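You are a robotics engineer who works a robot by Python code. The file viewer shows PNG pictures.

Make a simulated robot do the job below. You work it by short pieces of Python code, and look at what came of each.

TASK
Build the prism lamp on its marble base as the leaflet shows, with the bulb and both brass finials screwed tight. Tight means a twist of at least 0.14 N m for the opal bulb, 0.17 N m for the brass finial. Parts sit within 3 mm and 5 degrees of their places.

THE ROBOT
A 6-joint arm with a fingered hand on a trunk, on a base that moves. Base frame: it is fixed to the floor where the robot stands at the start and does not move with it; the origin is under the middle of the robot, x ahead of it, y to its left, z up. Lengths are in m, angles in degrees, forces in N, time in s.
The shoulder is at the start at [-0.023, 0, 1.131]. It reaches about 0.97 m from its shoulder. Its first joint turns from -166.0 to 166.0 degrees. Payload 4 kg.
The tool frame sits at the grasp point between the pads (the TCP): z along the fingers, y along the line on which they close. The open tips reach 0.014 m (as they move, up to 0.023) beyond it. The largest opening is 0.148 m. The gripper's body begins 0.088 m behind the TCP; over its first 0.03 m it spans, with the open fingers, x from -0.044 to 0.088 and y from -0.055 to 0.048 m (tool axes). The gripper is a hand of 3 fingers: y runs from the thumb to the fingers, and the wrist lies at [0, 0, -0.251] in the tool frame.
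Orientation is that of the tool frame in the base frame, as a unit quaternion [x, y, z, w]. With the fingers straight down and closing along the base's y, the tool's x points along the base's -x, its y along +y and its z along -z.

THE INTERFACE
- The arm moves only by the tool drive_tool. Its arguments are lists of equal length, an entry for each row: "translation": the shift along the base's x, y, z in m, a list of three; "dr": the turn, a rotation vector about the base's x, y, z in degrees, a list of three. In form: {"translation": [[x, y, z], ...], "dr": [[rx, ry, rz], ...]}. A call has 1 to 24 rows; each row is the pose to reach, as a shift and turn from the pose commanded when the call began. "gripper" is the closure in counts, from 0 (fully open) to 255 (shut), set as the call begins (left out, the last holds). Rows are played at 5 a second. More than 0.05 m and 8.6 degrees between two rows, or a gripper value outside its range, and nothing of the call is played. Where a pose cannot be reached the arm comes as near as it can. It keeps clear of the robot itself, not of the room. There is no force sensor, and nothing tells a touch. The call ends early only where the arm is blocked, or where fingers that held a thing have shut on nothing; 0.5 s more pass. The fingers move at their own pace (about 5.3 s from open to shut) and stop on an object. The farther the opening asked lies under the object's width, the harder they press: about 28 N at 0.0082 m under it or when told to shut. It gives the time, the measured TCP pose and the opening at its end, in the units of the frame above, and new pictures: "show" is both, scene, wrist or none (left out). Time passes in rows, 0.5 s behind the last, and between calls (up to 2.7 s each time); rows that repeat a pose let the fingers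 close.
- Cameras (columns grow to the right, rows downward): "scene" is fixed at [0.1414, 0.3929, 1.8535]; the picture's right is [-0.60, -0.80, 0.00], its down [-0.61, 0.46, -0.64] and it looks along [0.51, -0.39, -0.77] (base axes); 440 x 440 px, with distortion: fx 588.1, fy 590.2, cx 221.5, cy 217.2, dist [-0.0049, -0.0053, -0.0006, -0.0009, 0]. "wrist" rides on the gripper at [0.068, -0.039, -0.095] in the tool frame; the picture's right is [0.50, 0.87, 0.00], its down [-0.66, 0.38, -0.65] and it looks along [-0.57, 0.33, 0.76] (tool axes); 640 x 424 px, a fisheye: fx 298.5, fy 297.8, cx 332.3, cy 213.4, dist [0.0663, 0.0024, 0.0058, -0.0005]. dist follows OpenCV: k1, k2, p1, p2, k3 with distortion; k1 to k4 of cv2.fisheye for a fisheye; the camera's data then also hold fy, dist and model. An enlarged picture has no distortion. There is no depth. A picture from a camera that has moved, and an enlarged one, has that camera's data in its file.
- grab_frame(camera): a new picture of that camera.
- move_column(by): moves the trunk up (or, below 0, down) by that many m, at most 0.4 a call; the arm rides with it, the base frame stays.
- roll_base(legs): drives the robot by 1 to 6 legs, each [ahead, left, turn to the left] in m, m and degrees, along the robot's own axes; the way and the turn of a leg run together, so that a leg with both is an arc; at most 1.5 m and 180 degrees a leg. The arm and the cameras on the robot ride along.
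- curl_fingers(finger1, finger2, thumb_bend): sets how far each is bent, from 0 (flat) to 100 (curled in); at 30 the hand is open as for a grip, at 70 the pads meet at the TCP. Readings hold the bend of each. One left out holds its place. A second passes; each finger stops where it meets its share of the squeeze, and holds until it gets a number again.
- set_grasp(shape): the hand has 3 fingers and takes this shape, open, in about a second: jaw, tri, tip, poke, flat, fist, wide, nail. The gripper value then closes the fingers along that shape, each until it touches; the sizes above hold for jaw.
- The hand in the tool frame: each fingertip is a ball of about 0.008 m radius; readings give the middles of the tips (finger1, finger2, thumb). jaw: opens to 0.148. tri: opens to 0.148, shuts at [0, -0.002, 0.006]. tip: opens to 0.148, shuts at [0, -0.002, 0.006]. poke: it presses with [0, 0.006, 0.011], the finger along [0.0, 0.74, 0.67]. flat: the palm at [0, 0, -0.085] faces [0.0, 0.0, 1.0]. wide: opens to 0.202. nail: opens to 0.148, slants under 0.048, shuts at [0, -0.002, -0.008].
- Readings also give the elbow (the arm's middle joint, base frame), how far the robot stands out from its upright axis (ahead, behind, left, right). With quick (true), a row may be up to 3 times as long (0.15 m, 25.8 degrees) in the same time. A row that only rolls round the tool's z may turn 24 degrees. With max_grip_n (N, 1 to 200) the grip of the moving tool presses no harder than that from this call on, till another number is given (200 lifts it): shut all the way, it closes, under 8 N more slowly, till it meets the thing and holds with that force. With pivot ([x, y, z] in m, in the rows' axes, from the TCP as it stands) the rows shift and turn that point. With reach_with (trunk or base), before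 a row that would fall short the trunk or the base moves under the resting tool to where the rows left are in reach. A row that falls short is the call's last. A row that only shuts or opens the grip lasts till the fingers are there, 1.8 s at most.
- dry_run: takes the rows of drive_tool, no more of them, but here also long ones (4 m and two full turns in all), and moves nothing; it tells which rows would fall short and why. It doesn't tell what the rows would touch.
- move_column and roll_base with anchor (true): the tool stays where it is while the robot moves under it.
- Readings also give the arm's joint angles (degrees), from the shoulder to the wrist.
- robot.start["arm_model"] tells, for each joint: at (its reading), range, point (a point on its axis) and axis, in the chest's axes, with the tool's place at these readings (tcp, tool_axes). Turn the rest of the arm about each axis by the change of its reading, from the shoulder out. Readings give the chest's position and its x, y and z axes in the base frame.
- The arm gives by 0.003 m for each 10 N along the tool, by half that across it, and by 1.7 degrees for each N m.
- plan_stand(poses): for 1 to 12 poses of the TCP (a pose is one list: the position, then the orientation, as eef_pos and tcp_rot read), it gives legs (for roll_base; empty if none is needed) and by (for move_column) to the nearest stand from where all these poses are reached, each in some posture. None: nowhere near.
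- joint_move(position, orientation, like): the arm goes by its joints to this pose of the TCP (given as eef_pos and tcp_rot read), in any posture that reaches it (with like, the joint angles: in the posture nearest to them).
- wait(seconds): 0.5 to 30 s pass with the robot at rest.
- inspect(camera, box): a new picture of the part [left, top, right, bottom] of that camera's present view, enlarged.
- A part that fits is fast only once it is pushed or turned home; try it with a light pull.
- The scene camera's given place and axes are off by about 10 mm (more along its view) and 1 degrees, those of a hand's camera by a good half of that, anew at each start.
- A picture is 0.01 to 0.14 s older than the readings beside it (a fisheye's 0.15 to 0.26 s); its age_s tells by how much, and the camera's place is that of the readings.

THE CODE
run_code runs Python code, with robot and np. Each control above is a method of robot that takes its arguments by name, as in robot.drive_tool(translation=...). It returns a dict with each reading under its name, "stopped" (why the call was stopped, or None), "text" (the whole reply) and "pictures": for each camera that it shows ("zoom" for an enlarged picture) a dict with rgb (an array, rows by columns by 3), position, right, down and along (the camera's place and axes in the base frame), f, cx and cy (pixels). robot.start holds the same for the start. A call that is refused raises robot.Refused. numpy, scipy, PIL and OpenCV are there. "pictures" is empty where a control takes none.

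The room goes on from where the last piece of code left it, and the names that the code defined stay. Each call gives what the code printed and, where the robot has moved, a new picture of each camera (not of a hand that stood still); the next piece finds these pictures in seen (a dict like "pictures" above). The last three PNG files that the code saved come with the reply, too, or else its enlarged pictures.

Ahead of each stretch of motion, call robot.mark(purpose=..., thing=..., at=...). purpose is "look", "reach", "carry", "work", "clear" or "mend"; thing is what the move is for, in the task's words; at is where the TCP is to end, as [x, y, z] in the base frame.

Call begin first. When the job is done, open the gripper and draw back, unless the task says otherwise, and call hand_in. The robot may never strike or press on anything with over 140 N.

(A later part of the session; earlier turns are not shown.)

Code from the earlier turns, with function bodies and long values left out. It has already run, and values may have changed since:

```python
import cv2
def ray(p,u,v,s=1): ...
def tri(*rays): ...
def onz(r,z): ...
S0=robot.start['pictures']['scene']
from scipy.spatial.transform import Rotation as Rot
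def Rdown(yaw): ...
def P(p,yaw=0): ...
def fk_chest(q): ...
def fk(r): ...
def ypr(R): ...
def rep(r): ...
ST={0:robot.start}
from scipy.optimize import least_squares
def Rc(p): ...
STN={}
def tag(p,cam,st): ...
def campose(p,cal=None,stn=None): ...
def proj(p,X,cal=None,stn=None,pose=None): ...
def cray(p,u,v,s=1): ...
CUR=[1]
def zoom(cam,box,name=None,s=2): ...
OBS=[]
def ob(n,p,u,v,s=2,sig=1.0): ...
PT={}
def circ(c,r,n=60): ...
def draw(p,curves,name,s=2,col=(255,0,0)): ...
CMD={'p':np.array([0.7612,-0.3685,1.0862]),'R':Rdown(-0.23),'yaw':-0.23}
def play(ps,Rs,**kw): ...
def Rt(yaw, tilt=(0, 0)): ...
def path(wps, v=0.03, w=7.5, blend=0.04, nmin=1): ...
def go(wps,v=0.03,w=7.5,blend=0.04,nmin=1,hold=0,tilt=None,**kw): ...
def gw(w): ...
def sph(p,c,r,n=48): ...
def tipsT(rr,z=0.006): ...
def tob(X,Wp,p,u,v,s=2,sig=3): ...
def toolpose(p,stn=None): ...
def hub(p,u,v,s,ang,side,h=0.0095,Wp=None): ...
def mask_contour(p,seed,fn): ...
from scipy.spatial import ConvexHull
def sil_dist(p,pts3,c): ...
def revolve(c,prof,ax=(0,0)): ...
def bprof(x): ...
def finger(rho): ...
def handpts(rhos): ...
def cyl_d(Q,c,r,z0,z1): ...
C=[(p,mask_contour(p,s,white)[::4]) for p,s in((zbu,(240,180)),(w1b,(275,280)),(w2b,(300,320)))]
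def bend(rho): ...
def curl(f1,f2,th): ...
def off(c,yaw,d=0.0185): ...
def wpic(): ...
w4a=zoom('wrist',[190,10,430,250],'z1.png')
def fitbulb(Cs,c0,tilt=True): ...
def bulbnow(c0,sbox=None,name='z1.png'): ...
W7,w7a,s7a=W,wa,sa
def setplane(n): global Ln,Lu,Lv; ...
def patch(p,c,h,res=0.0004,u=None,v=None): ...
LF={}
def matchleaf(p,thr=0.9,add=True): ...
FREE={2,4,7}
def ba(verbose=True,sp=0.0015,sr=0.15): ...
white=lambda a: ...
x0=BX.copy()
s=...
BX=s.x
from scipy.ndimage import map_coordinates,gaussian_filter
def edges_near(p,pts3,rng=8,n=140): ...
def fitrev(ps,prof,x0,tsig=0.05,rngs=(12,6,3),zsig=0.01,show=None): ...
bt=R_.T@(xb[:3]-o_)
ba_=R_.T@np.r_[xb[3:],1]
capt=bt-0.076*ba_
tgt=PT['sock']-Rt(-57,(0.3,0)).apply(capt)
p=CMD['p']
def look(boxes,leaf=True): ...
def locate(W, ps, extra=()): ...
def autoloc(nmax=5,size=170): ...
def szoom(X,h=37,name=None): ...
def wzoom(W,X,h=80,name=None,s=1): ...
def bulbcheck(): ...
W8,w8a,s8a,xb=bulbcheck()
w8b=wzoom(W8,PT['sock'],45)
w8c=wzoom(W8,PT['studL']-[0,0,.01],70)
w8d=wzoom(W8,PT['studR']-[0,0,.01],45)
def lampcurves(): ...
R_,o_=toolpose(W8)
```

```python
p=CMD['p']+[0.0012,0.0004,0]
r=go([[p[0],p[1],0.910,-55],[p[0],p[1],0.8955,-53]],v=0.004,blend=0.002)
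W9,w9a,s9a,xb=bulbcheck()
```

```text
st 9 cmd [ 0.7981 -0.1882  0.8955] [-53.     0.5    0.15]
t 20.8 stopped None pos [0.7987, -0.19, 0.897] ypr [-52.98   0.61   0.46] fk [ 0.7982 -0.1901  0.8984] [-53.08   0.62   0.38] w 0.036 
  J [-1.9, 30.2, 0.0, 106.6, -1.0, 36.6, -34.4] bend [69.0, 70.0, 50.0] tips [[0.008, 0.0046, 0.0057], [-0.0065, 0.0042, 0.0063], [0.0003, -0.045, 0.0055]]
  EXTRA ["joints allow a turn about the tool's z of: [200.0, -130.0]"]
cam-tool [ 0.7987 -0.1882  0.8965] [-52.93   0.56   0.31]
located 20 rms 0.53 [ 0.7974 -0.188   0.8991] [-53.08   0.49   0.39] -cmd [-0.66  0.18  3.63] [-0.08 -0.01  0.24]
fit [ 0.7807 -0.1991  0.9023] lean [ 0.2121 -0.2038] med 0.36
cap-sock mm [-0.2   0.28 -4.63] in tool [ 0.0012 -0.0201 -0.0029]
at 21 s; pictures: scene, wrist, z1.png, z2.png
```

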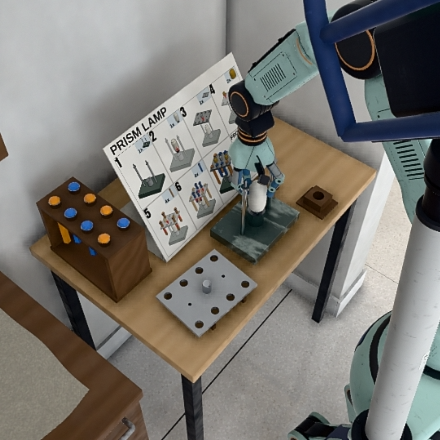

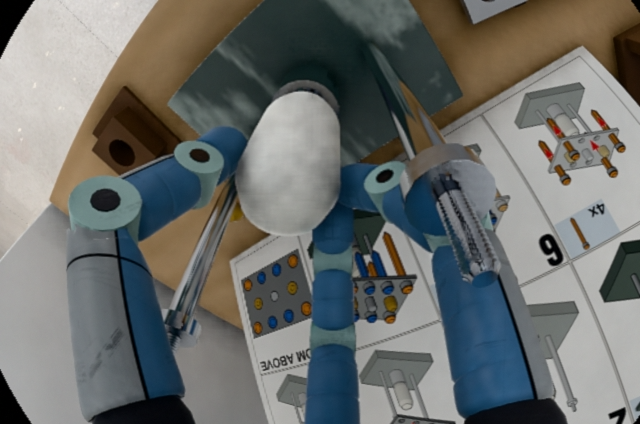

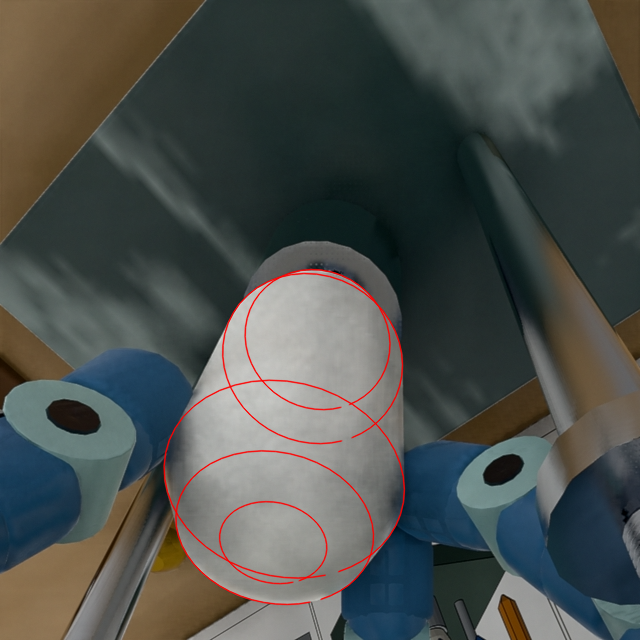

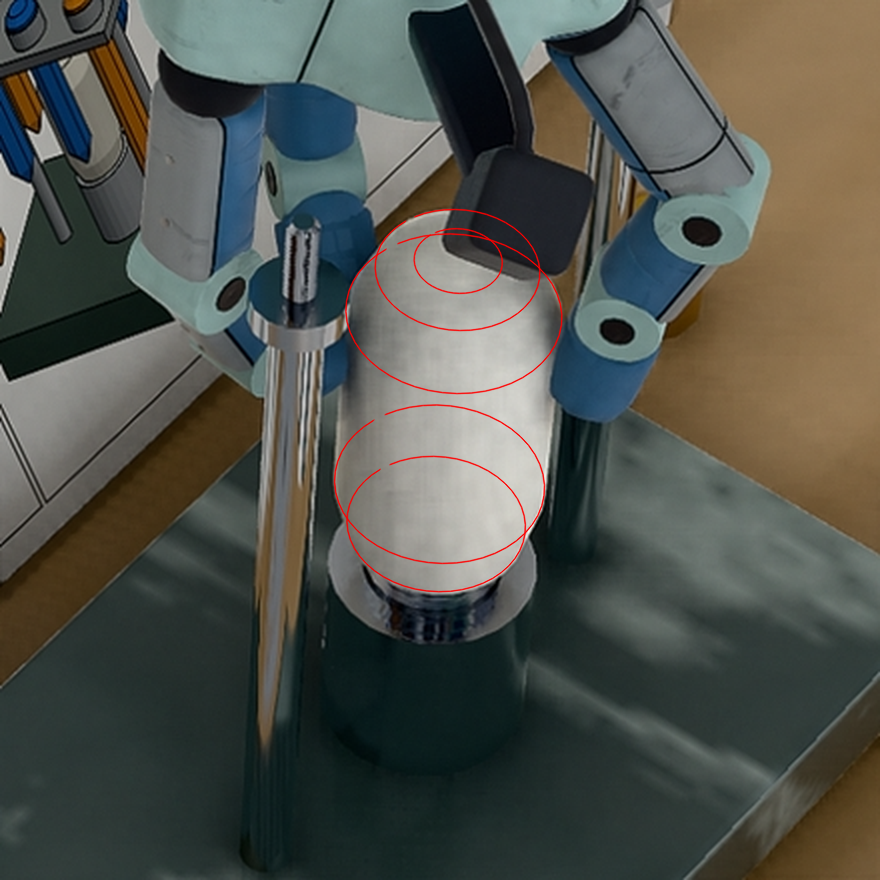

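```python
CC=PT['sock']+[0.0009,0,0]
def arc(y1,z1,d=0.02,step=8.3,**kw):
    y0=CMD['yaw'];z0=CMD['p'][2];n=int(np.ceil(abs(y1-y0)/step));f=np.arange(1,n+1)/n
    ys=y0+(y1-y0)*f
    r=play([[*off(CC,y,d),z0+(z1-z0)*t] for y,t in zip(ys,f)],[Rt(y,(0.1,0.05)) for y in ys],**kw);CMD['yaw']=y1;return r
robot.mark(purpose='work',thing='opal bulb',at=[*off(CC,-99,.02),0.896])
r=arc(-99,0.896)
bt=np.array([0,-0.02,-0.003])
W10,w10a,s10a,xb=bulbcheck()
```

```text
st 10 cmd [ 0.8012 -0.2022  0.896 ] [-99.     0.1    0.05]
t 22.5 stopped None pos [0.8015, -0.2042, 0.8961] ypr [-98.76   0.41   0.05] fk [ 0.801  -0.2048  0.8981] [-98.69   0.45   0.05] w 0.0361 
  J [0.0, 30.4, 0.0, 106.2, -0.1, 36.6, 8.6] bend [69.0, 70.0, 50.0] tips [[0.0067, 0.0054, 0.0059], [-0.0065, 0.0042, 0.0063], [0.0003, -0.045, 0.0055]]
  EXTRA ["joints allow a turn about the tool's z of: [160.0, -180.0]"]
cam-tool [ 0.8    -0.2036  0.895 ] [-98.78   0.48   0.03]
located 17 rms 0.82 [ 0.8007 -0.2025  0.8973] [-98.03   0.44  -0.02] -cmd [-0.56 -0.27  1.26] [ 0.97  0.34 -0.07]
fit [ 0.7808 -0.1991  0.9018] lean [ 0.8389 -0.934 ] med 0.45
cap-sock mm [-0.88  1.26 -5.12] in tool [ 0.0006 -0.0202 -0.0044]
at 22 s; pictures: scene, wrist, z1.png, z2.png
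```

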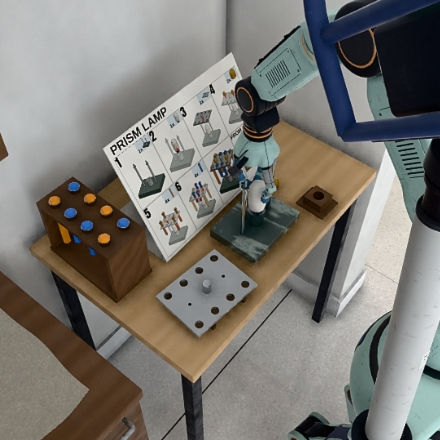

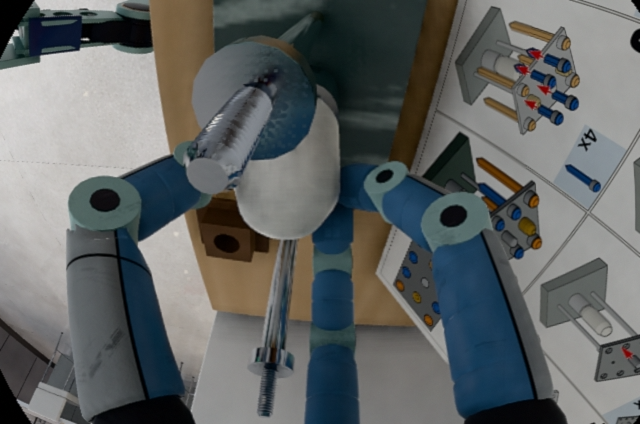

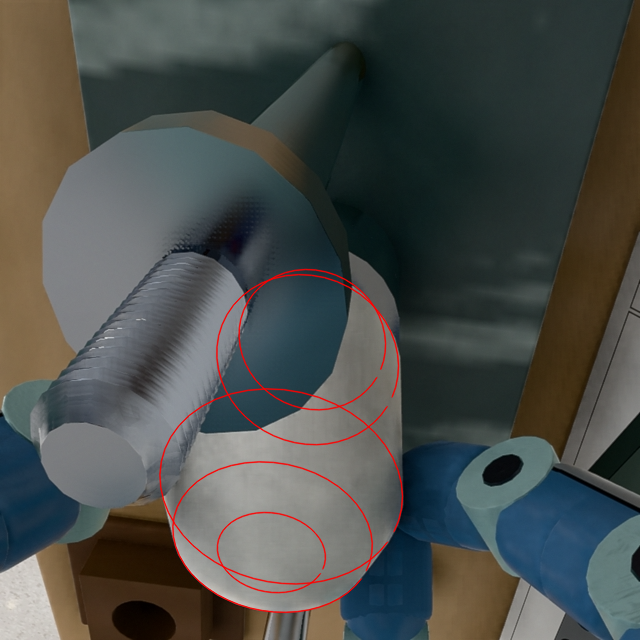

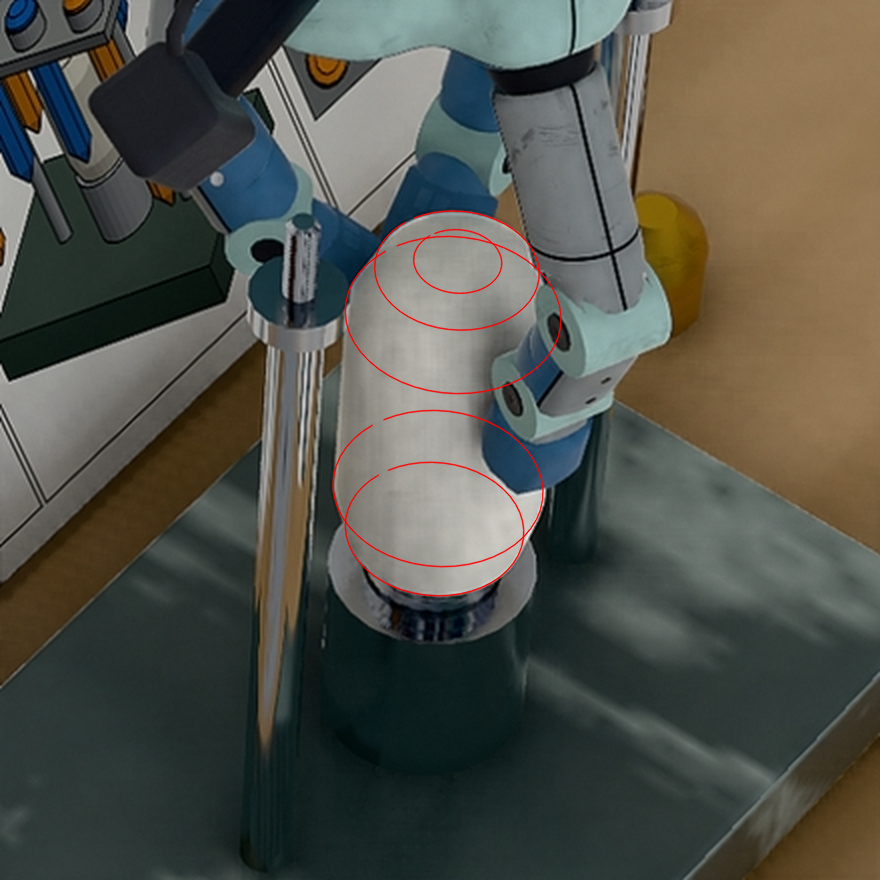

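```python
def rep(r):
    print('  t',r['t'],r['stopped'] or '','pos',r['eef_pos'],'ypr',ypr(Rot.from_quat(r['tcp_rot'])),'fk',ypr(fk(r)[1]),'w',r['width'],'J7',r['joint angles'][-1],'bend',r['bend'])
import io,contextlib
def quiet(f,*a,**k):
    with contextlib.redirect_stdout(io.StringIO()): r=f(*a,**k)
    if r['stopped']: print('STOP',r['text']); raise RuntimeError('stopped')
    return r
def cycle(zs,th=50.3,y1=-99.5):
    quiet(curl,66.5,66.5,47.3);quiet(arc,-52,zs-0.003);quiet(curl,70,70,th);r=quiet(arc,y1,zs-0.004);rep(r);return r
zs=0.9018
for i in range(3): r=cycle(zs);zs-=0.00047
bt=np.array([0,-0.02,-0.002])
W,wa,sa,xb=bulbcheck()
```

```text
t 28.6  pos [0.802, -0.2037, 0.8961] ypr [-99.33   0.1    0.24] fk [-99.25  -0.04   0.2 ] w 0.036 J7 9.5 bend [69.0, 69.0, 49.0]
  t 34.1  pos [0.803, -0.2034, 0.8972] ypr [-99.66   0.16  -0.01] fk [-99.75   0.17  -0.06] w 0.0359 J7 9.5 bend [69.0, 69.0, 49.0]
  t 39.6  pos [0.8005, -0.2035, 0.8956] ypr [-99.65   0.48  -0.04] fk [-99.59   0.36   0.05] w 0.0362 J7 9.5 bend [69.0, 70.0, 50.0]
cam-tool [ 0.7998 -0.2032  0.8949] [-99.76   0.5    0.06]
few matches 2
fit [ 0.7802 -0.1982  0.9   ] lean [0.0581 0.5166] med 0.43
cap-sock mm [-0.45  0.21 -6.91] in tool [ 0.0016 -0.0202 -0.0049]
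at 40 s; pictures: scene, wrist, z1.png, z2.png
```

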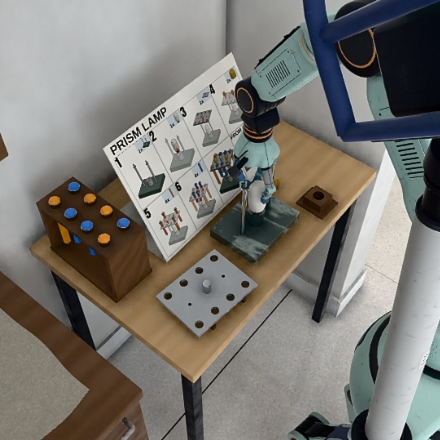

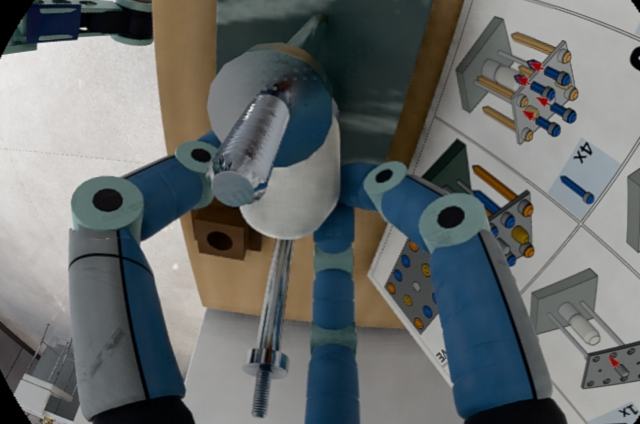

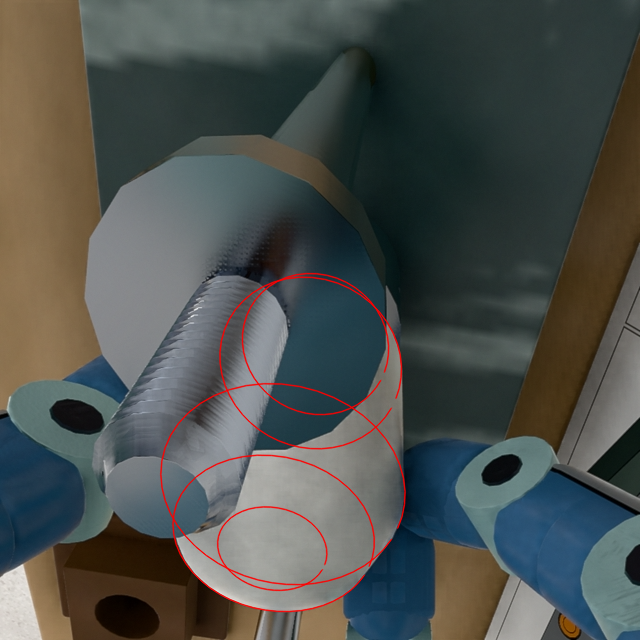

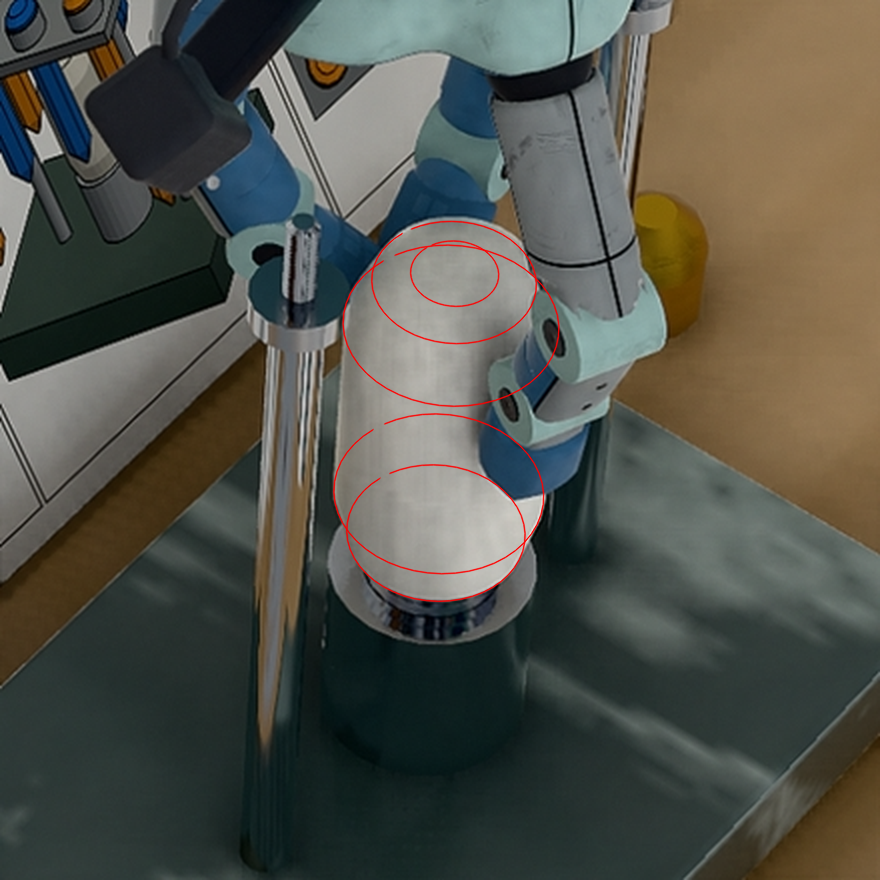

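```python
def bulbz(sa):
    c=PT['sock'];g=gaussian_filter(sa['rgb'].astype(float).mean(2),.7)
    def low(z): uv=proj(sa,circ([c[0],c[1],z-BX[9]],BX[10],200));return uv[uv[:,1].argmax()]
    u,v=low(0.897);col=g[int(v)-16:int(v)+16,int(u)-6:int(u)+7].mean(1);d=-np.diff(col);k=d.argmax();w=np.clip(d[k-2:k+3],0,None);e=int(v)-16+.5+(w*np.arange(k-2,k+3)).sum()/w.sum()
    return 0.897+(e-v)/(low(0.898)[1]-v)*0.001
print([round(bulbz(p),5) for p in(s9a,s10a,sa)])
W,ps=autoloc();print([(len(matchleaf(p,0.6,False)),p['f']) for p in ps])
draw(W,[PT[n][None] for n in LF if n in PT],'z1.png')
```

```text
[np.float64(0.90135), np.float64(0.90086), np.float64(0.89941)]
cam-tool [ 0.7998 -0.2032  0.8949] [-99.76   0.5    0.06]
few matches 2
[(1, 701.5), (0, 828.0), (1, 532.1), (2, 320.1), (2, 595.9)]
at 40 s; pictures: z1.png
```

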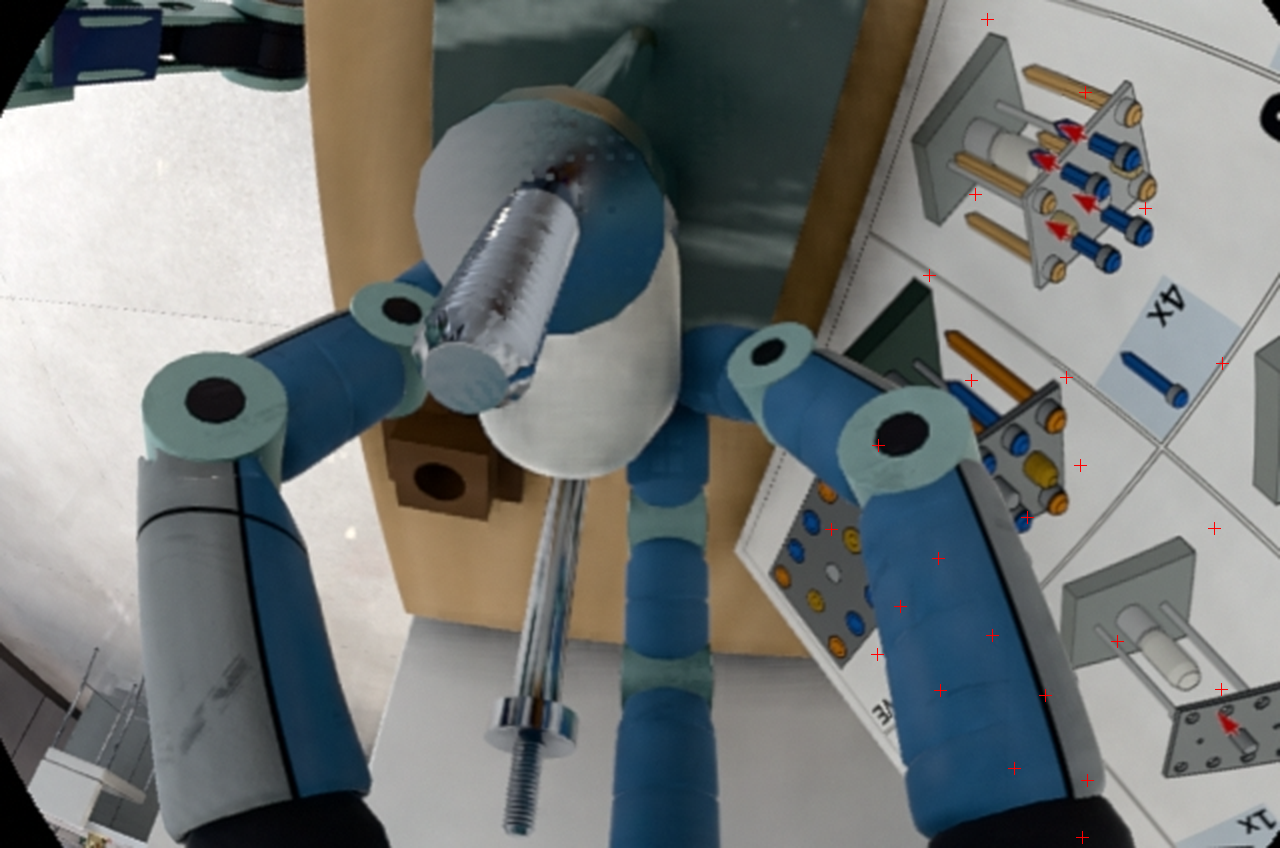

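```python
def matchleaf(p,thr=0.88,add=True,sr=34):
    out=[]
    for n,f in LF.items():
        X=PT.get(n,f['X']);o,d=cray(f['p'],*f['uv']);X=o+d*((X-o)@Ln)/(d@Ln)
        T=patch(f['p'],X,26)
        for s_ in (sr,20,10):
            I=patch(p,X,26+s_)
            if I is not None: break
        if I is None or T is None: continue
        M=cv2.matchTemplate(I,T,cv2.TM_CCOEFF_NORMED);j,i=np.unravel_index(M.argmax(),M.shape)
        if M.max()<thr or min(i,j)==0 or max(i,j)==M.shape[0]-1: continue
        di=.5*(M[j,i-1]-M[j,i+1])/(M[j,i-1]-2*M[j,i]+M[j,i+1]);dj=.5*(M[j-1,i]-M[j+1,i])/(M[j-1,i]-2*M[j,i]+M[j+1,i])
        uv=proj(p,X+0.0004*((i+di-s_)*Lu+(j+dj-s_)*Lv))[0];out.append((n,p,uv,max(0.3,0.5*p['f']/900)))
    if add:
        OBS[:]=[o for o in OBS if not(o[1] is p and o[0] in LF)];OBS.extend(out)
    return out
W,ps=autoloc()
draw(W,[PT[n][None] for n in LF if n in PT]+lampcurves(),'z1.png');print(r['text'])
```

```text
cam-tool [ 0.7998 -0.2032  0.8949] [-99.76   0.5    0.06]
located 12 rms 29.21 [ 0.7913 -0.1852  0.903 ] [-101.19    0.46    4.72] -cmd [-9.89 17.21  6.15] [-1.69  0.36  4.67]
t: 39.6
eef_pos: [0.8005, -0.2035, 0.8956]
tcp_rot: [0.764, 0.645, -0.003, -0.003]
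width: 0.0362
shape: fingers
bend: [69.0, 70.0, 50.0]
fingertips: [[0.0072, 0.006, 0.0074], [-0.0074, 0.0051, 0.0061], [-0.0006, -0.0455, 0.0067]]
joint angles: [0.0, 30.4, 0.0, 106.3, -0.1, 36.4, 9.5]
elbow: [0.5683, -0.2031, 1.4014]
joints allow a turn about the tool's z of: [160.0, -180.0]
trunk travel left (down, up): [-0.28, 0.037]
robot x, y, heading: [0.3325, -0.2007, -0.1]
stands out: [0.519, 0.274, 0.35, 0.26]
chest position: [0.2801, -0.2029, 1.1361]
chest axes: [[0.992, -0.003, -0.1266], [0.003, 1.0, 0.0], [0.1266, -0.0004, 0.992]]
at 40 s; pictures: z1.png
```

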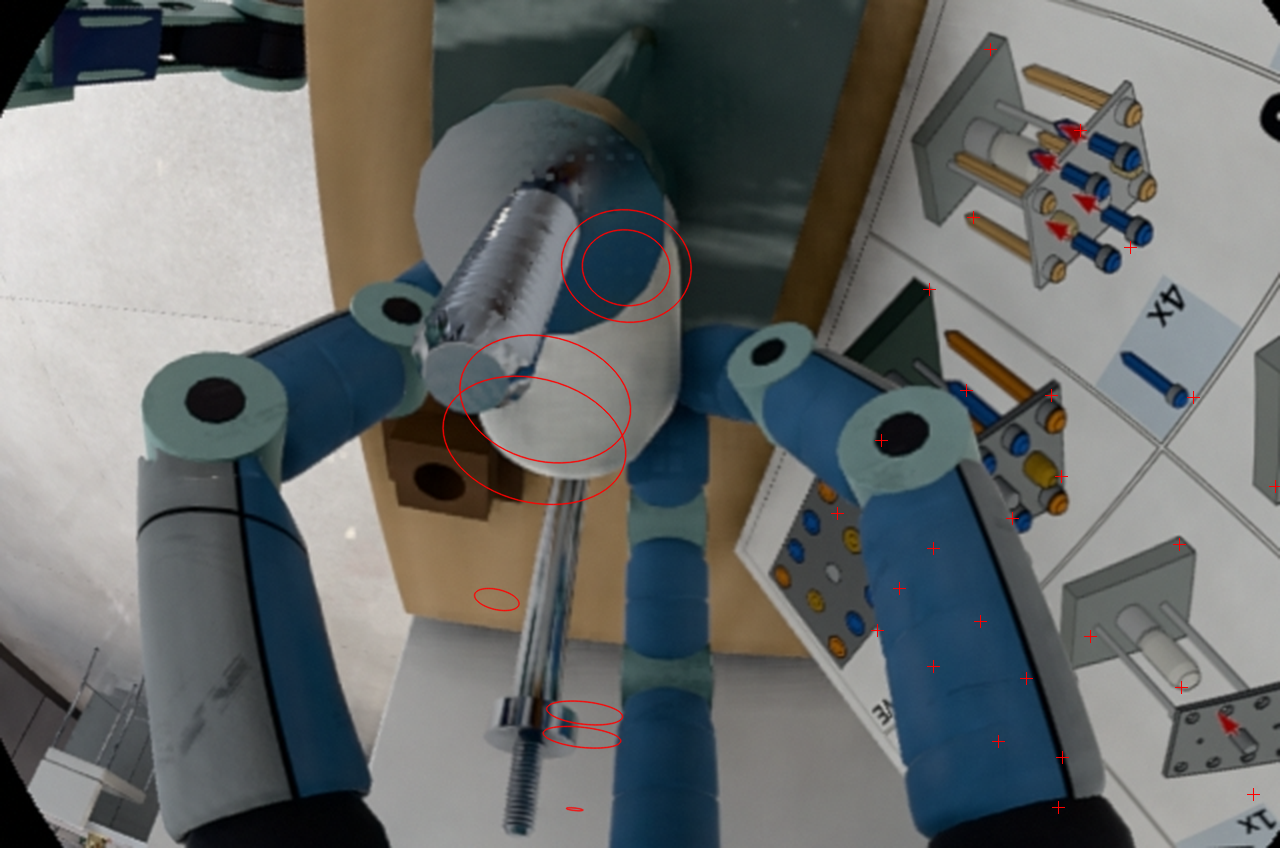

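```python
import itertools
def locate(W,ps,extra=(),sr_=.5,sp_=.002):
    st=W['st'];STN.pop(st,None);pri=np.r_[[np.radians(.25)]*2,np.radians(sr_),[sp_]*3]
    for it in range(2):
        ms=[m for p in ps for m in matchleaf(p,add=False,sr=34 if it==0 else 10) if m[0] in PT]+list(extra)
        if len(ms)<4: print('few matches',len(ms));return None
        g=lambda x:np.array([(proj(p,PT[n],stn={st:x})[0]-uv)/sg for n,p,uv,sg in ms])
        x0=STN.get(st,np.zeros(6));e0=g(x0);J=np.stack([(g(x0+1e-5*np.eye(6)[k])-e0)/1e-5 for k in range(6)],-1)
        best=None;rng=np.random.default_rng(0)
        for _ in range(300):
            I=rng.choice(len(ms),3,replace=False);A=np.r_[J[I].reshape(-1,6),np.diag(1/pri)];dx=np.linalg.lstsq(A,-np.r_[e0[I].ravel(),x0/pri],rcond=None)[0]
            e=np.linalg.norm(e0+J@dx,axis=1);sc=np.minimum(e,5).sum()+.1*np.sum(((x0+dx)/pri)**2)
            if best is None or sc<best[0]: best=(sc,e<5)
        ok=best[1];s=least_squares(lambda x:np.r_[g(x)[ok].ravel(),x/pri],x0,x_scale=1e-3);STN[st]=s.x
    R_,o_=toolpose(W);print('located',ok.sum(),'/',len(ms),'rms',round(np.sqrt(np.mean(s.fun**2)),2),o_,ypr(Rot.from_matrix(R_)),'-cmd',np.round((o_-CMD['p'])*1e3,2),ypr(Rot.from_matrix(R_))-ypr(CMD['R']));W['ms']=[m for m,k in zip(ms,ok) if k];return R_,o_
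locate(W,ps)
print([(p['f'],p['position']) for p in ps],W['position'])
draw(W,[PT[n][None] for n in LF if n in PT]+lampcurves(),'z1.png')
draw(W10,[PT[n][None] for n in LF if n in PT]+lampcurves(),'z2.png')
```

```text
few matches 3
[(701.5, array([ 0.7735, -0.1294,  0.9897])), (828.0, array([ 0.7735, -0.1294,  0.9897])), (532.1, array([ 0.7735, -0.1294,  0.9897])), (320.1, array([ 0.7735, -0.1294,  0.9897])), (595.9, array([ 0.7735, -0.1294,  0.9897]))] [ 0.7735 -0.1294  0.9897]
at 40 s; pictures: z1.png, z2.png
```

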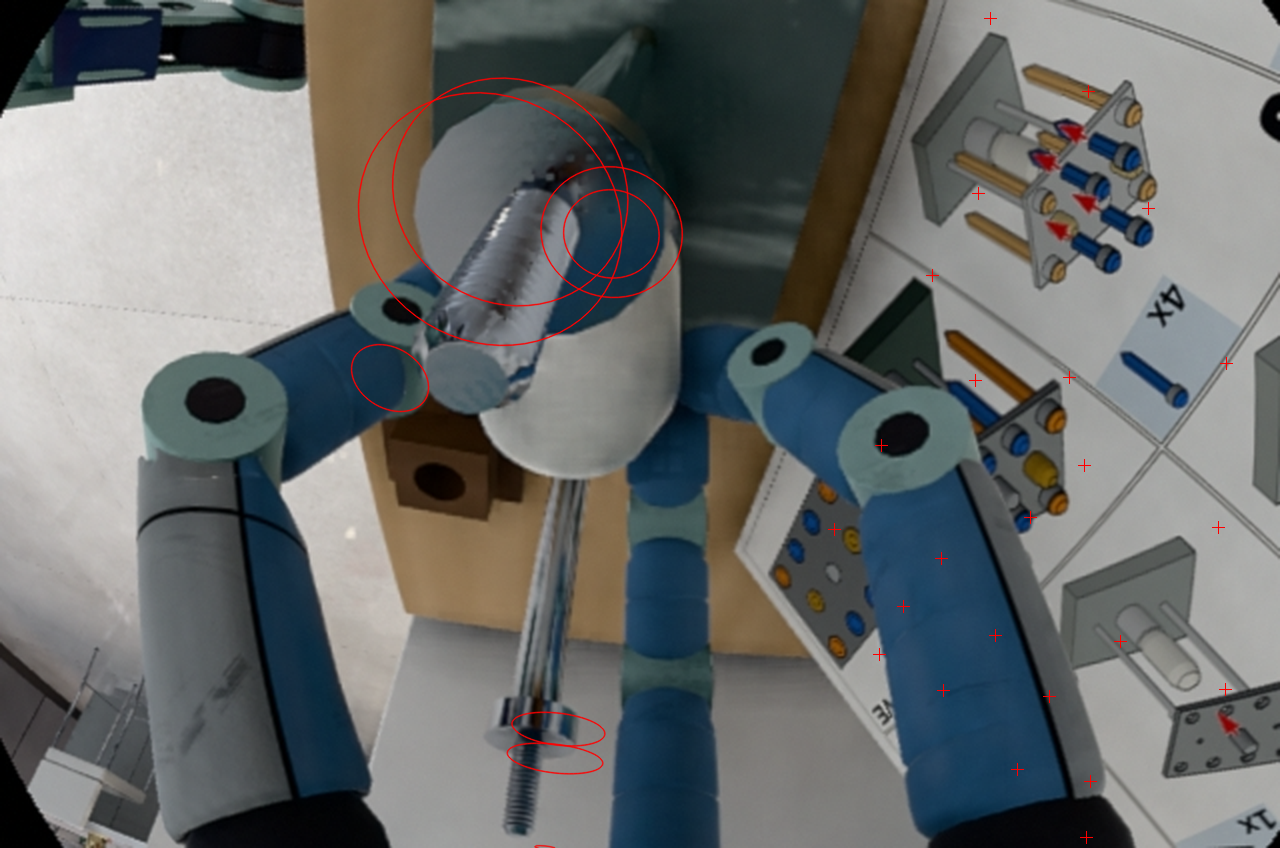

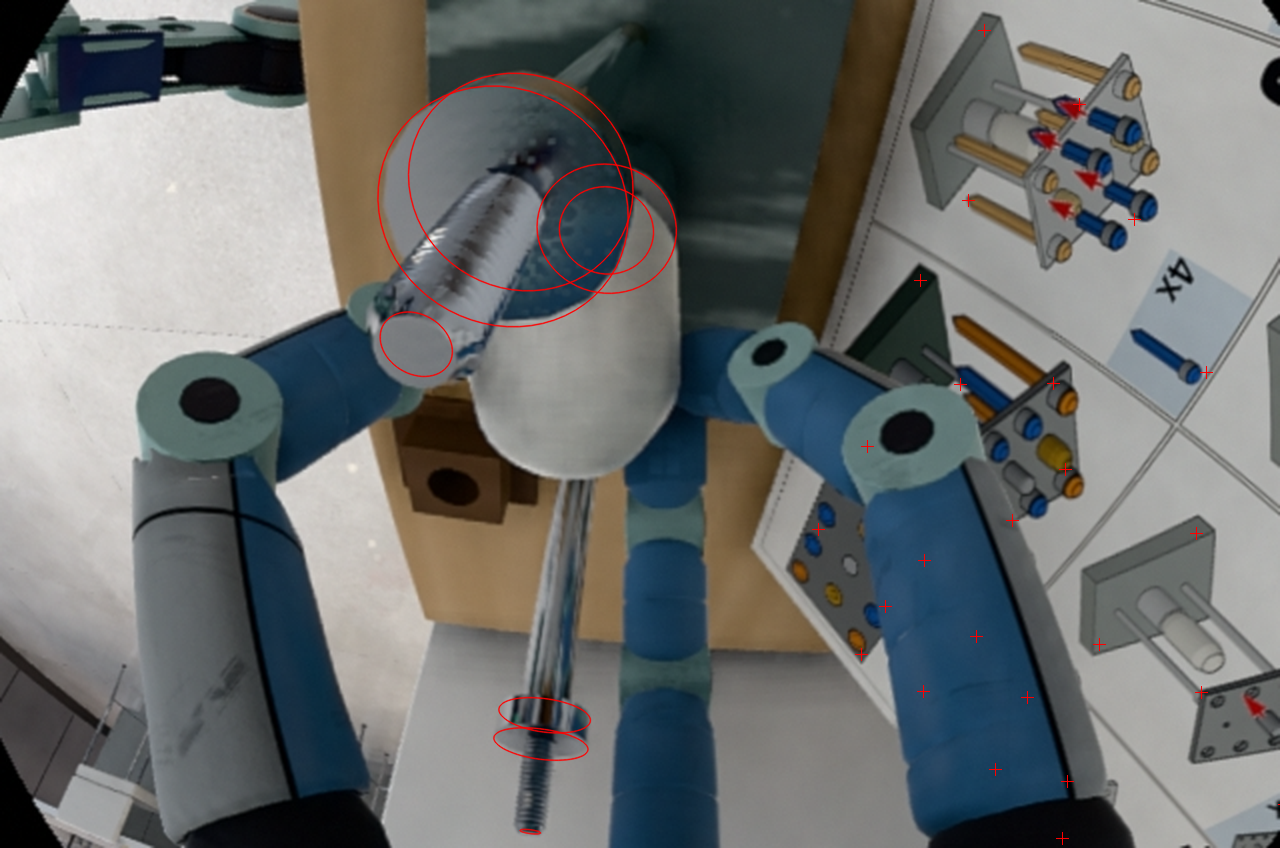

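```python
STN.pop(W['st'],None)
zg=0.89941
def shift(a,b,X,h=28):
    u,v=np.round(proj(a,X)[0]).astype(int);A=a['rgb'][v-h:v+h,u-h:u+h].astype(np.float32).mean(2);B=b['rgb'][v-h:v+h,u-h:u+h].astype(np.float32).mean(2)
    return np.round(cv2.phaseCorrelate(A,B,cv2.createHanningWindow((2*h,2*h),cv2.CV_32F))[0],1)
def strokes(n,**k):
    global zg,sa
    for i in range(n):
        r=cycle(zg+0.001,**k);sa=szoom(PT['sock']+[0,0,.035],name='z1.png');z=bulbz(sa);sh=shift(s10a,sa,PT['studL']-[0,0,.016])
        print('   z',round(z,5),'dz mm',round((z-zg)*1e3,2),'collar shift px',sh);dz=zg-z;zg=z
        if dz<0.0002 or np.abs(sh).max()>2: break
strokes(9)
```

```text
t 45.1  pos [0.8014, -0.2036, 0.8954] ypr [-99.66   0.4   -0.11] fk [-99.61   0.36  -0.15] w 0.0358 J7 9.0 bend [68.0, 70.0, 50.0]
   z 0.89898 dz mm -0.43 collar shift px [-0.2  0.1]
  t 50.7  pos [0.8012, -0.203, 0.896] ypr [-99.66   0.01   0.16] fk [-99.69  -0.13   0.07] w 0.0362 J7 9.6 bend [70.0, 69.0, 50.0]
   z 0.89851 dz mm -0.47 collar shift px [-0.2  0.2]
  t 56.2  pos [0.8009, -0.204, 0.8943] ypr [-99.57   0.09   0.07] fk [-99.63   0.17   0.16] w 0.0357 J7 9.8 bend [69.0, 70.0, 49.0]
   z 0.89804 dz mm -0.47 collar shift px [0.  0.1]
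  t 61.4  pos [0.8028, -0.2038, 0.8954] ypr [-99.49   0.25   0.06] fk [-99.51   0.27   0.11] w 0.0359 J7 9.6 bend [69.0, 69.0, 50.0]
   z 0.89754 dz mm -0.5 collar shift px [-0.   0.1]
  t 66.7  pos [0.803, -0.2022, 0.8922] ypr [-99.33   0.07  -0.09] fk [-99.44   0.09  -0.12] w 0.0357 J7 9.1 bend [69.0, 69.0, 49.0]
   z 0.8971 dz mm -0.44 collar shift px [-0.   0.1]
  t 72.0  pos [0.8016, -0.2035, 0.8931] ypr [-99.66   0.09   0.07] fk [-99.66   0.17  -0.07] w 0.0363 J7 9.4 bend [69.0, 70.0, 48.0]
   z 0.89658 dz mm -0.52 collar shift px [-0.   0.1]
  t 77.6  pos [0.8008, -0.2022, 0.8933] ypr [-99.82   0.16  -0.01] fk [-99.87   0.28  -0.  ] w 0.037 J7 9.7 bend [68.0, 69.0, 49.0]
   z 0.89616 dz mm -0.42 collar shift px [-0.  0.]
  t 83.6  pos [0.8018, -0.2025, 0.8927] ypr [-99.41   0.1    0.24] fk [-99.53   0.07   0.14] w 0.0359 J7 9.8 bend [68.0, 69.0, 49.0]
   z 0.89577 dz mm -0.39 collar shift px [0.1 0. ]
  t 89.1  pos [0.8013, -0.2021, 0.892] ypr [-99.41   0.01   0.16] fk [-99.43  -0.03   0.16] w 0.0367 J7 9.6 bend [69.0, 69.0, 50.0]
   z 0.89541 dz mm -0.36 collar shift px [ 0.1 -0.1]
at 89 s; pictures: scene, wrist, z1.png
```

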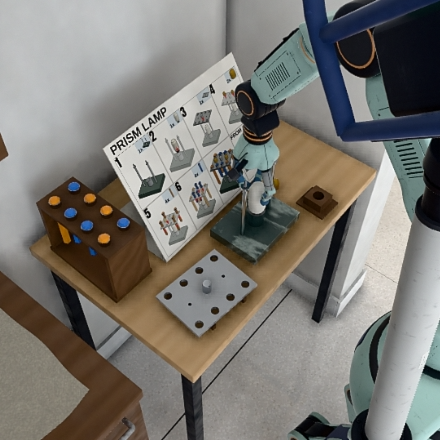

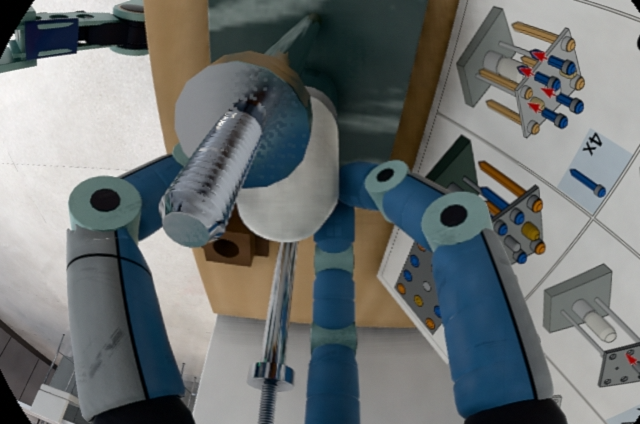

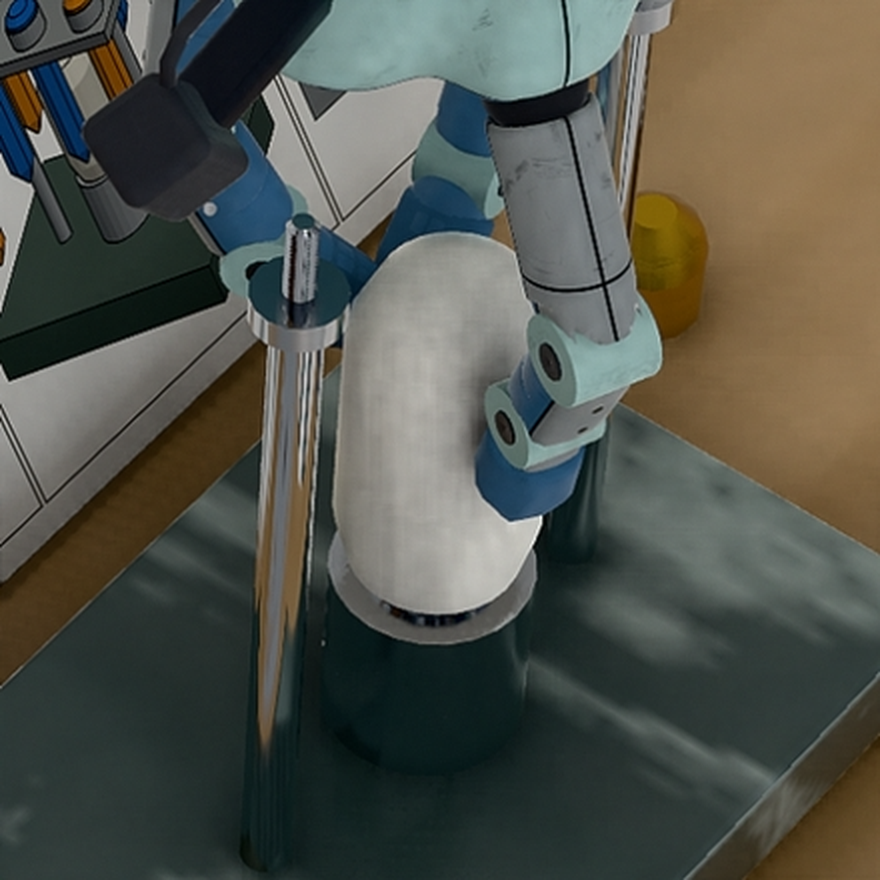

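```python
def bulbtop(sa):
    c=PT['sock'];g=gaussian_filter(sa['rgb'][...,0].astype(float),.7)
    def top(z): uv=proj(sa,circ([c[0],c[1],z+BX[5]],BX[6],200));return uv[uv[:,1].argmin()]
    u,v=top(0.895);es=[]
    for uu in range(int(u)-12,int(u)+13):
        d=np.diff(g[int(v)-18:int(v)+16,uu]);k=d.argmax();w=np.clip(d[k-2:k+3],0,None);es.append(int(v)-18+.5+(w*np.arange(k-2,k+3)).sum()/w.sum())
    return 0.895+(np.mean(es)-v)/(top(0.896)[1]-v)*0.001
print(bulbtop(s10a),bulbtop(sa));toff=zg-bulbtop(sa)
def strokes(n,**k):
    global zg,sa
    for i in range(n):
        r=cycle(max(zg+0.0015,0.8935),**k);sa=szoom(PT['sock']+[0,0,.035],name='z1.png');z=bulbtop(sa)+toff;sh=shift(s10a,sa,PT['studL']-[0,0,.016])
        print('   z',round(z,5),round(bulbz(sa),5),'dz mm',round((z-zg)*1e3,2),'collar shift px',sh);dz=zg-z;zg=z
        if dz<0.0002 or np.abs(sh).max()>2: break
strokes(13)
```

```text
0.9016264273132445 0.8961672505193391
  t 94.6  pos [0.8027, -0.2034, 0.8919] ypr [-99.66   0.01   0.16] fk [-99.7    0.07   0.05] w 0.0373 J7 9.7 bend [70.0, 69.0, 49.0]
   z 0.8949 0.89492 dz mm -0.5 collar shift px [ 0. -0.]
  t 100.0  pos [0.8008, -0.2028, 0.8932] ypr [-99.82   0.     0.  ] fk [-99.67  -0.12  -0.02] w 0.0364 J7 9.6 bend [69.0, 69.0, 50.0]
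   z 0.89439 0.89447 dz mm -0.51 collar shift px [ 0.1 -0. ]
  t 105.4  pos [0.8009, -0.2022, 0.8928] ypr [-99.49   0.03   0.32] fk [-99.35   0.06   0.2 ] w 0.036 J7 9.6 bend [68.0, 69.0, 50.0]
   z 0.89395 0.89411 dz mm -0.44 collar shift px [ 0.1 -0.1]
  t 111.1  pos [0.8029, -0.2031, 0.8911] ypr [-99.49   0.17   0.15] fk [-99.51   0.18   0.11] w 0.0363 J7 9.6 bend [70.0, 70.0, 50.0]
   z 0.89349 0.89361 dz mm -0.46 collar shift px [ 0.2 -0.1]
  t 116.9  pos [0.8003, -0.2026, 0.891] ypr [-99.66  -0.06   0.25] fk [-99.63  -0.03   0.13] w 0.0359 J7 9.9 bend [69.0, 69.0, 50.0]
   z 0.89301 0.89315 dz mm -0.48 collar shift px [ 0.1 -0. ]
  t 122.5  pos [0.8017, -0.2033, 0.8902] ypr [-99.82   0.01   0.16] fk [-99.79   0.07   0.07] w 0.0361 J7 9.7 bend [69.0, 69.0, 51.0]
   z 0.89258 0.89267 dz mm -0.43 collar shift px [ 0.2 -0. ]
  t 128.0  pos [0.8009, -0.2022, 0.8905] ypr [-99.49   0.16  -0.01] fk [-99.33   0.15   0.14] w 0.0357 J7 9.6 bend [70.0, 69.0, 50.0]
   z 0.89213 0.89225 dz mm -0.45 collar shift px [ 0.2 -0.1]
  t 133.4  pos [0.8014, -0.202, 0.8896] ypr [-99.57  -0.09  -0.07] fk [-99.56  -0.12  -0.06] w 0.0357 J7 9.3 bend [68.0, 69.0, 48.0]
   z 0.89162 0.89187 dz mm -0.5 collar shift px [ 0.1 -0. ]
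  t 139.2  pos [0.802, -0.2031, 0.8888] ypr [-99.49  -0.15   0.17] fk [-99.33  -0.23   0.16] w 0.036 J7 9.5 bend [68.0, 70.0, 49.0]
   z 0.8912 0.89146 dz mm -0.42 collar shift px [ 0.2 -0.1]
  t 144.7  pos [0.8015, -0.2032, 0.889] ypr [-99.66  -0.15   0.18] fk [-99.55  -0.13   0.21] w 0.0361 J7 9.8 bend [69.0, 69.0, 49.0]
   z 0.89073 0.89083 dz mm -0.47 collar shift px [ 0.2 -0.1]
  t 150.4  pos [0.7997, -0.2036, 0.8894] ypr [-99.66   0.09   0.07] fk [-99.6    0.07   0.04] w 0.0374 J7 9.5 bend [70.0, 68.0, 49.0]
   z 0.89064 0.89067 dz mm -0.09 collar shift px [ 0.3 -0. ]
at 150 s; pictures: scene, wrist, z1.png
```

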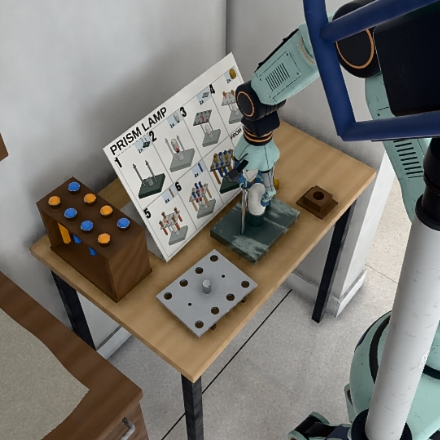

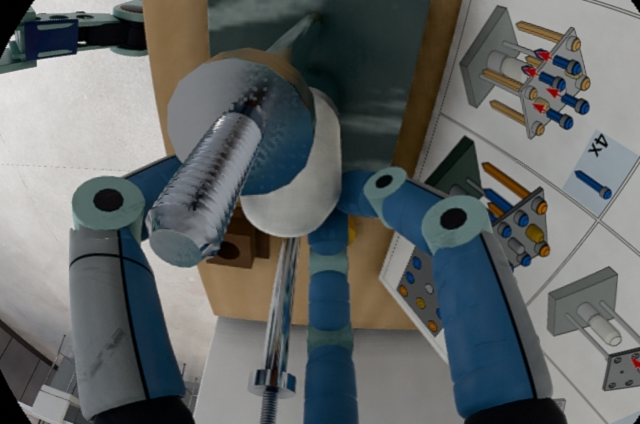

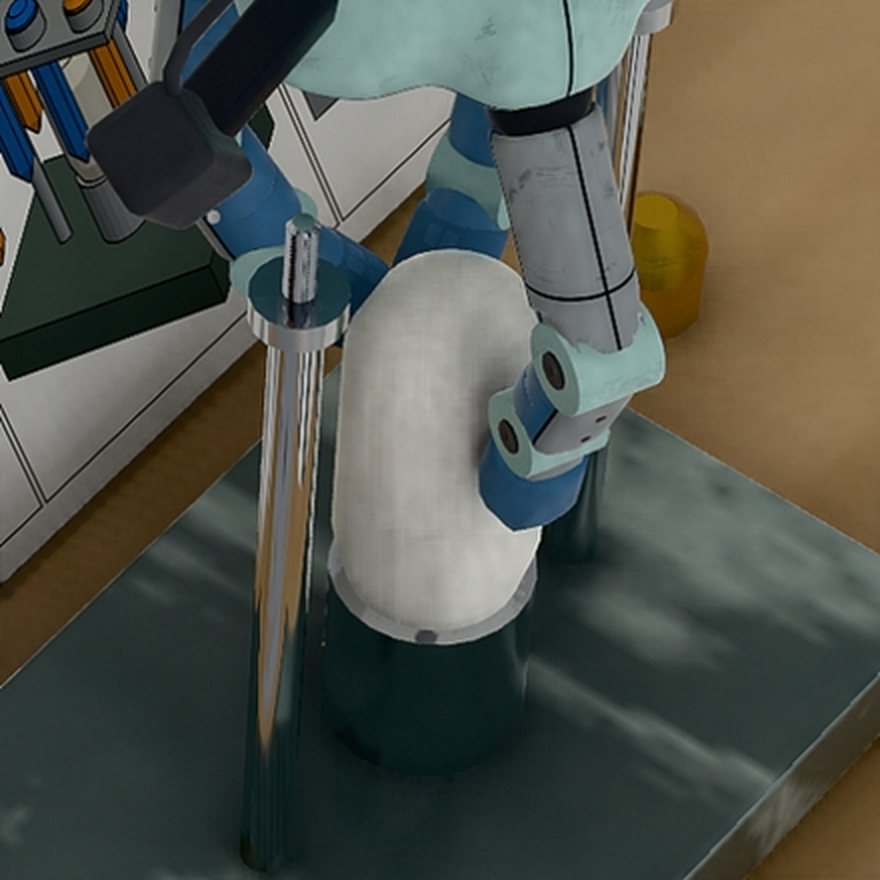

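```python
def wait(s=0.5):
    r=robot.wait(seconds=s);CUR[0]+=1;ST[CUR[0]]=r;rep(r);return r
print(r['fingertips'],ST[CUR[0]]['fingertips'])
W,ps=autoloc();print(W['age_s'],[p['age_s'] for p in ps])
r=wait(0.5);print(r['fingertips']);Wa,psa=autoloc()
r=curl(65.5,65.5,47.3);Wb,psb=autoloc()
```

```text
[[0.0072, 0.006, 0.0074], [-0.0074, 0.0051, 0.0061], [-0.0006, -0.0455, 0.0067]] [[0.0065, 0.0063, 0.0059], [-0.0094, 0.0052, 0.0072], [0.0005, -0.0461, 0.0057]]
cam-tool [ 0.7993 -0.2034  0.8874] [-99.53   0.01   0.01]
located 16 / 16 rms 0.64 [ 0.7999 -0.2026  0.8887] [-98.63   0.22   0.06] -cmd [-1.33 -0.2  -0.78] [0.87 0.12 0.01]
0.212 [0.212, 0.212, 0.212, 0.212, 0.212]
  t 150.9  pos [0.8001, -0.2037, 0.8894] ypr [-99.66  -0.07   0.09] fk [-99.69  -0.02   0.04] w 0.0364 J7 9.6 bend [67.0, 71.0, 49.0]
[[0.0103, 0.0044, 0.0082], [-0.0028, 0.006, 0.005], [0.0005, -0.0461, 0.0057]]
cam-tool [ 0.7997 -0.2034  0.8873] [-99.68  -0.04   0.  ]
located 18 / 18 rms 0.78 [ 0.7997 -0.2027  0.8891] [-99.77   0.2    0.05] -cmd [-1.46 -0.29 -0.42] [-0.27  0.1   0.  ]
st 104
  t 152.1  pos [0.7998, -0.2027, 0.8896] ypr [-99.49   0.17   0.15] fk [-99.49   0.16   0.05] w 0.0455 J7 9.4 bend [65.0, 65.0, 47.0]
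cam-tool [ 0.7993 -0.2033  0.8876] [-99.47   0.16   0.04]
located 16 / 16 rms 0.57 [ 0.7988 -0.202   0.8891] [-99.57   0.25   0.01] -cmd [-2.39  0.44 -0.44] [-0.07  0.15 -0.04]
at 152 s; pictures: scene, wrist, 263_zoom.png, 264_zoom.png, 265_zoom.png
```

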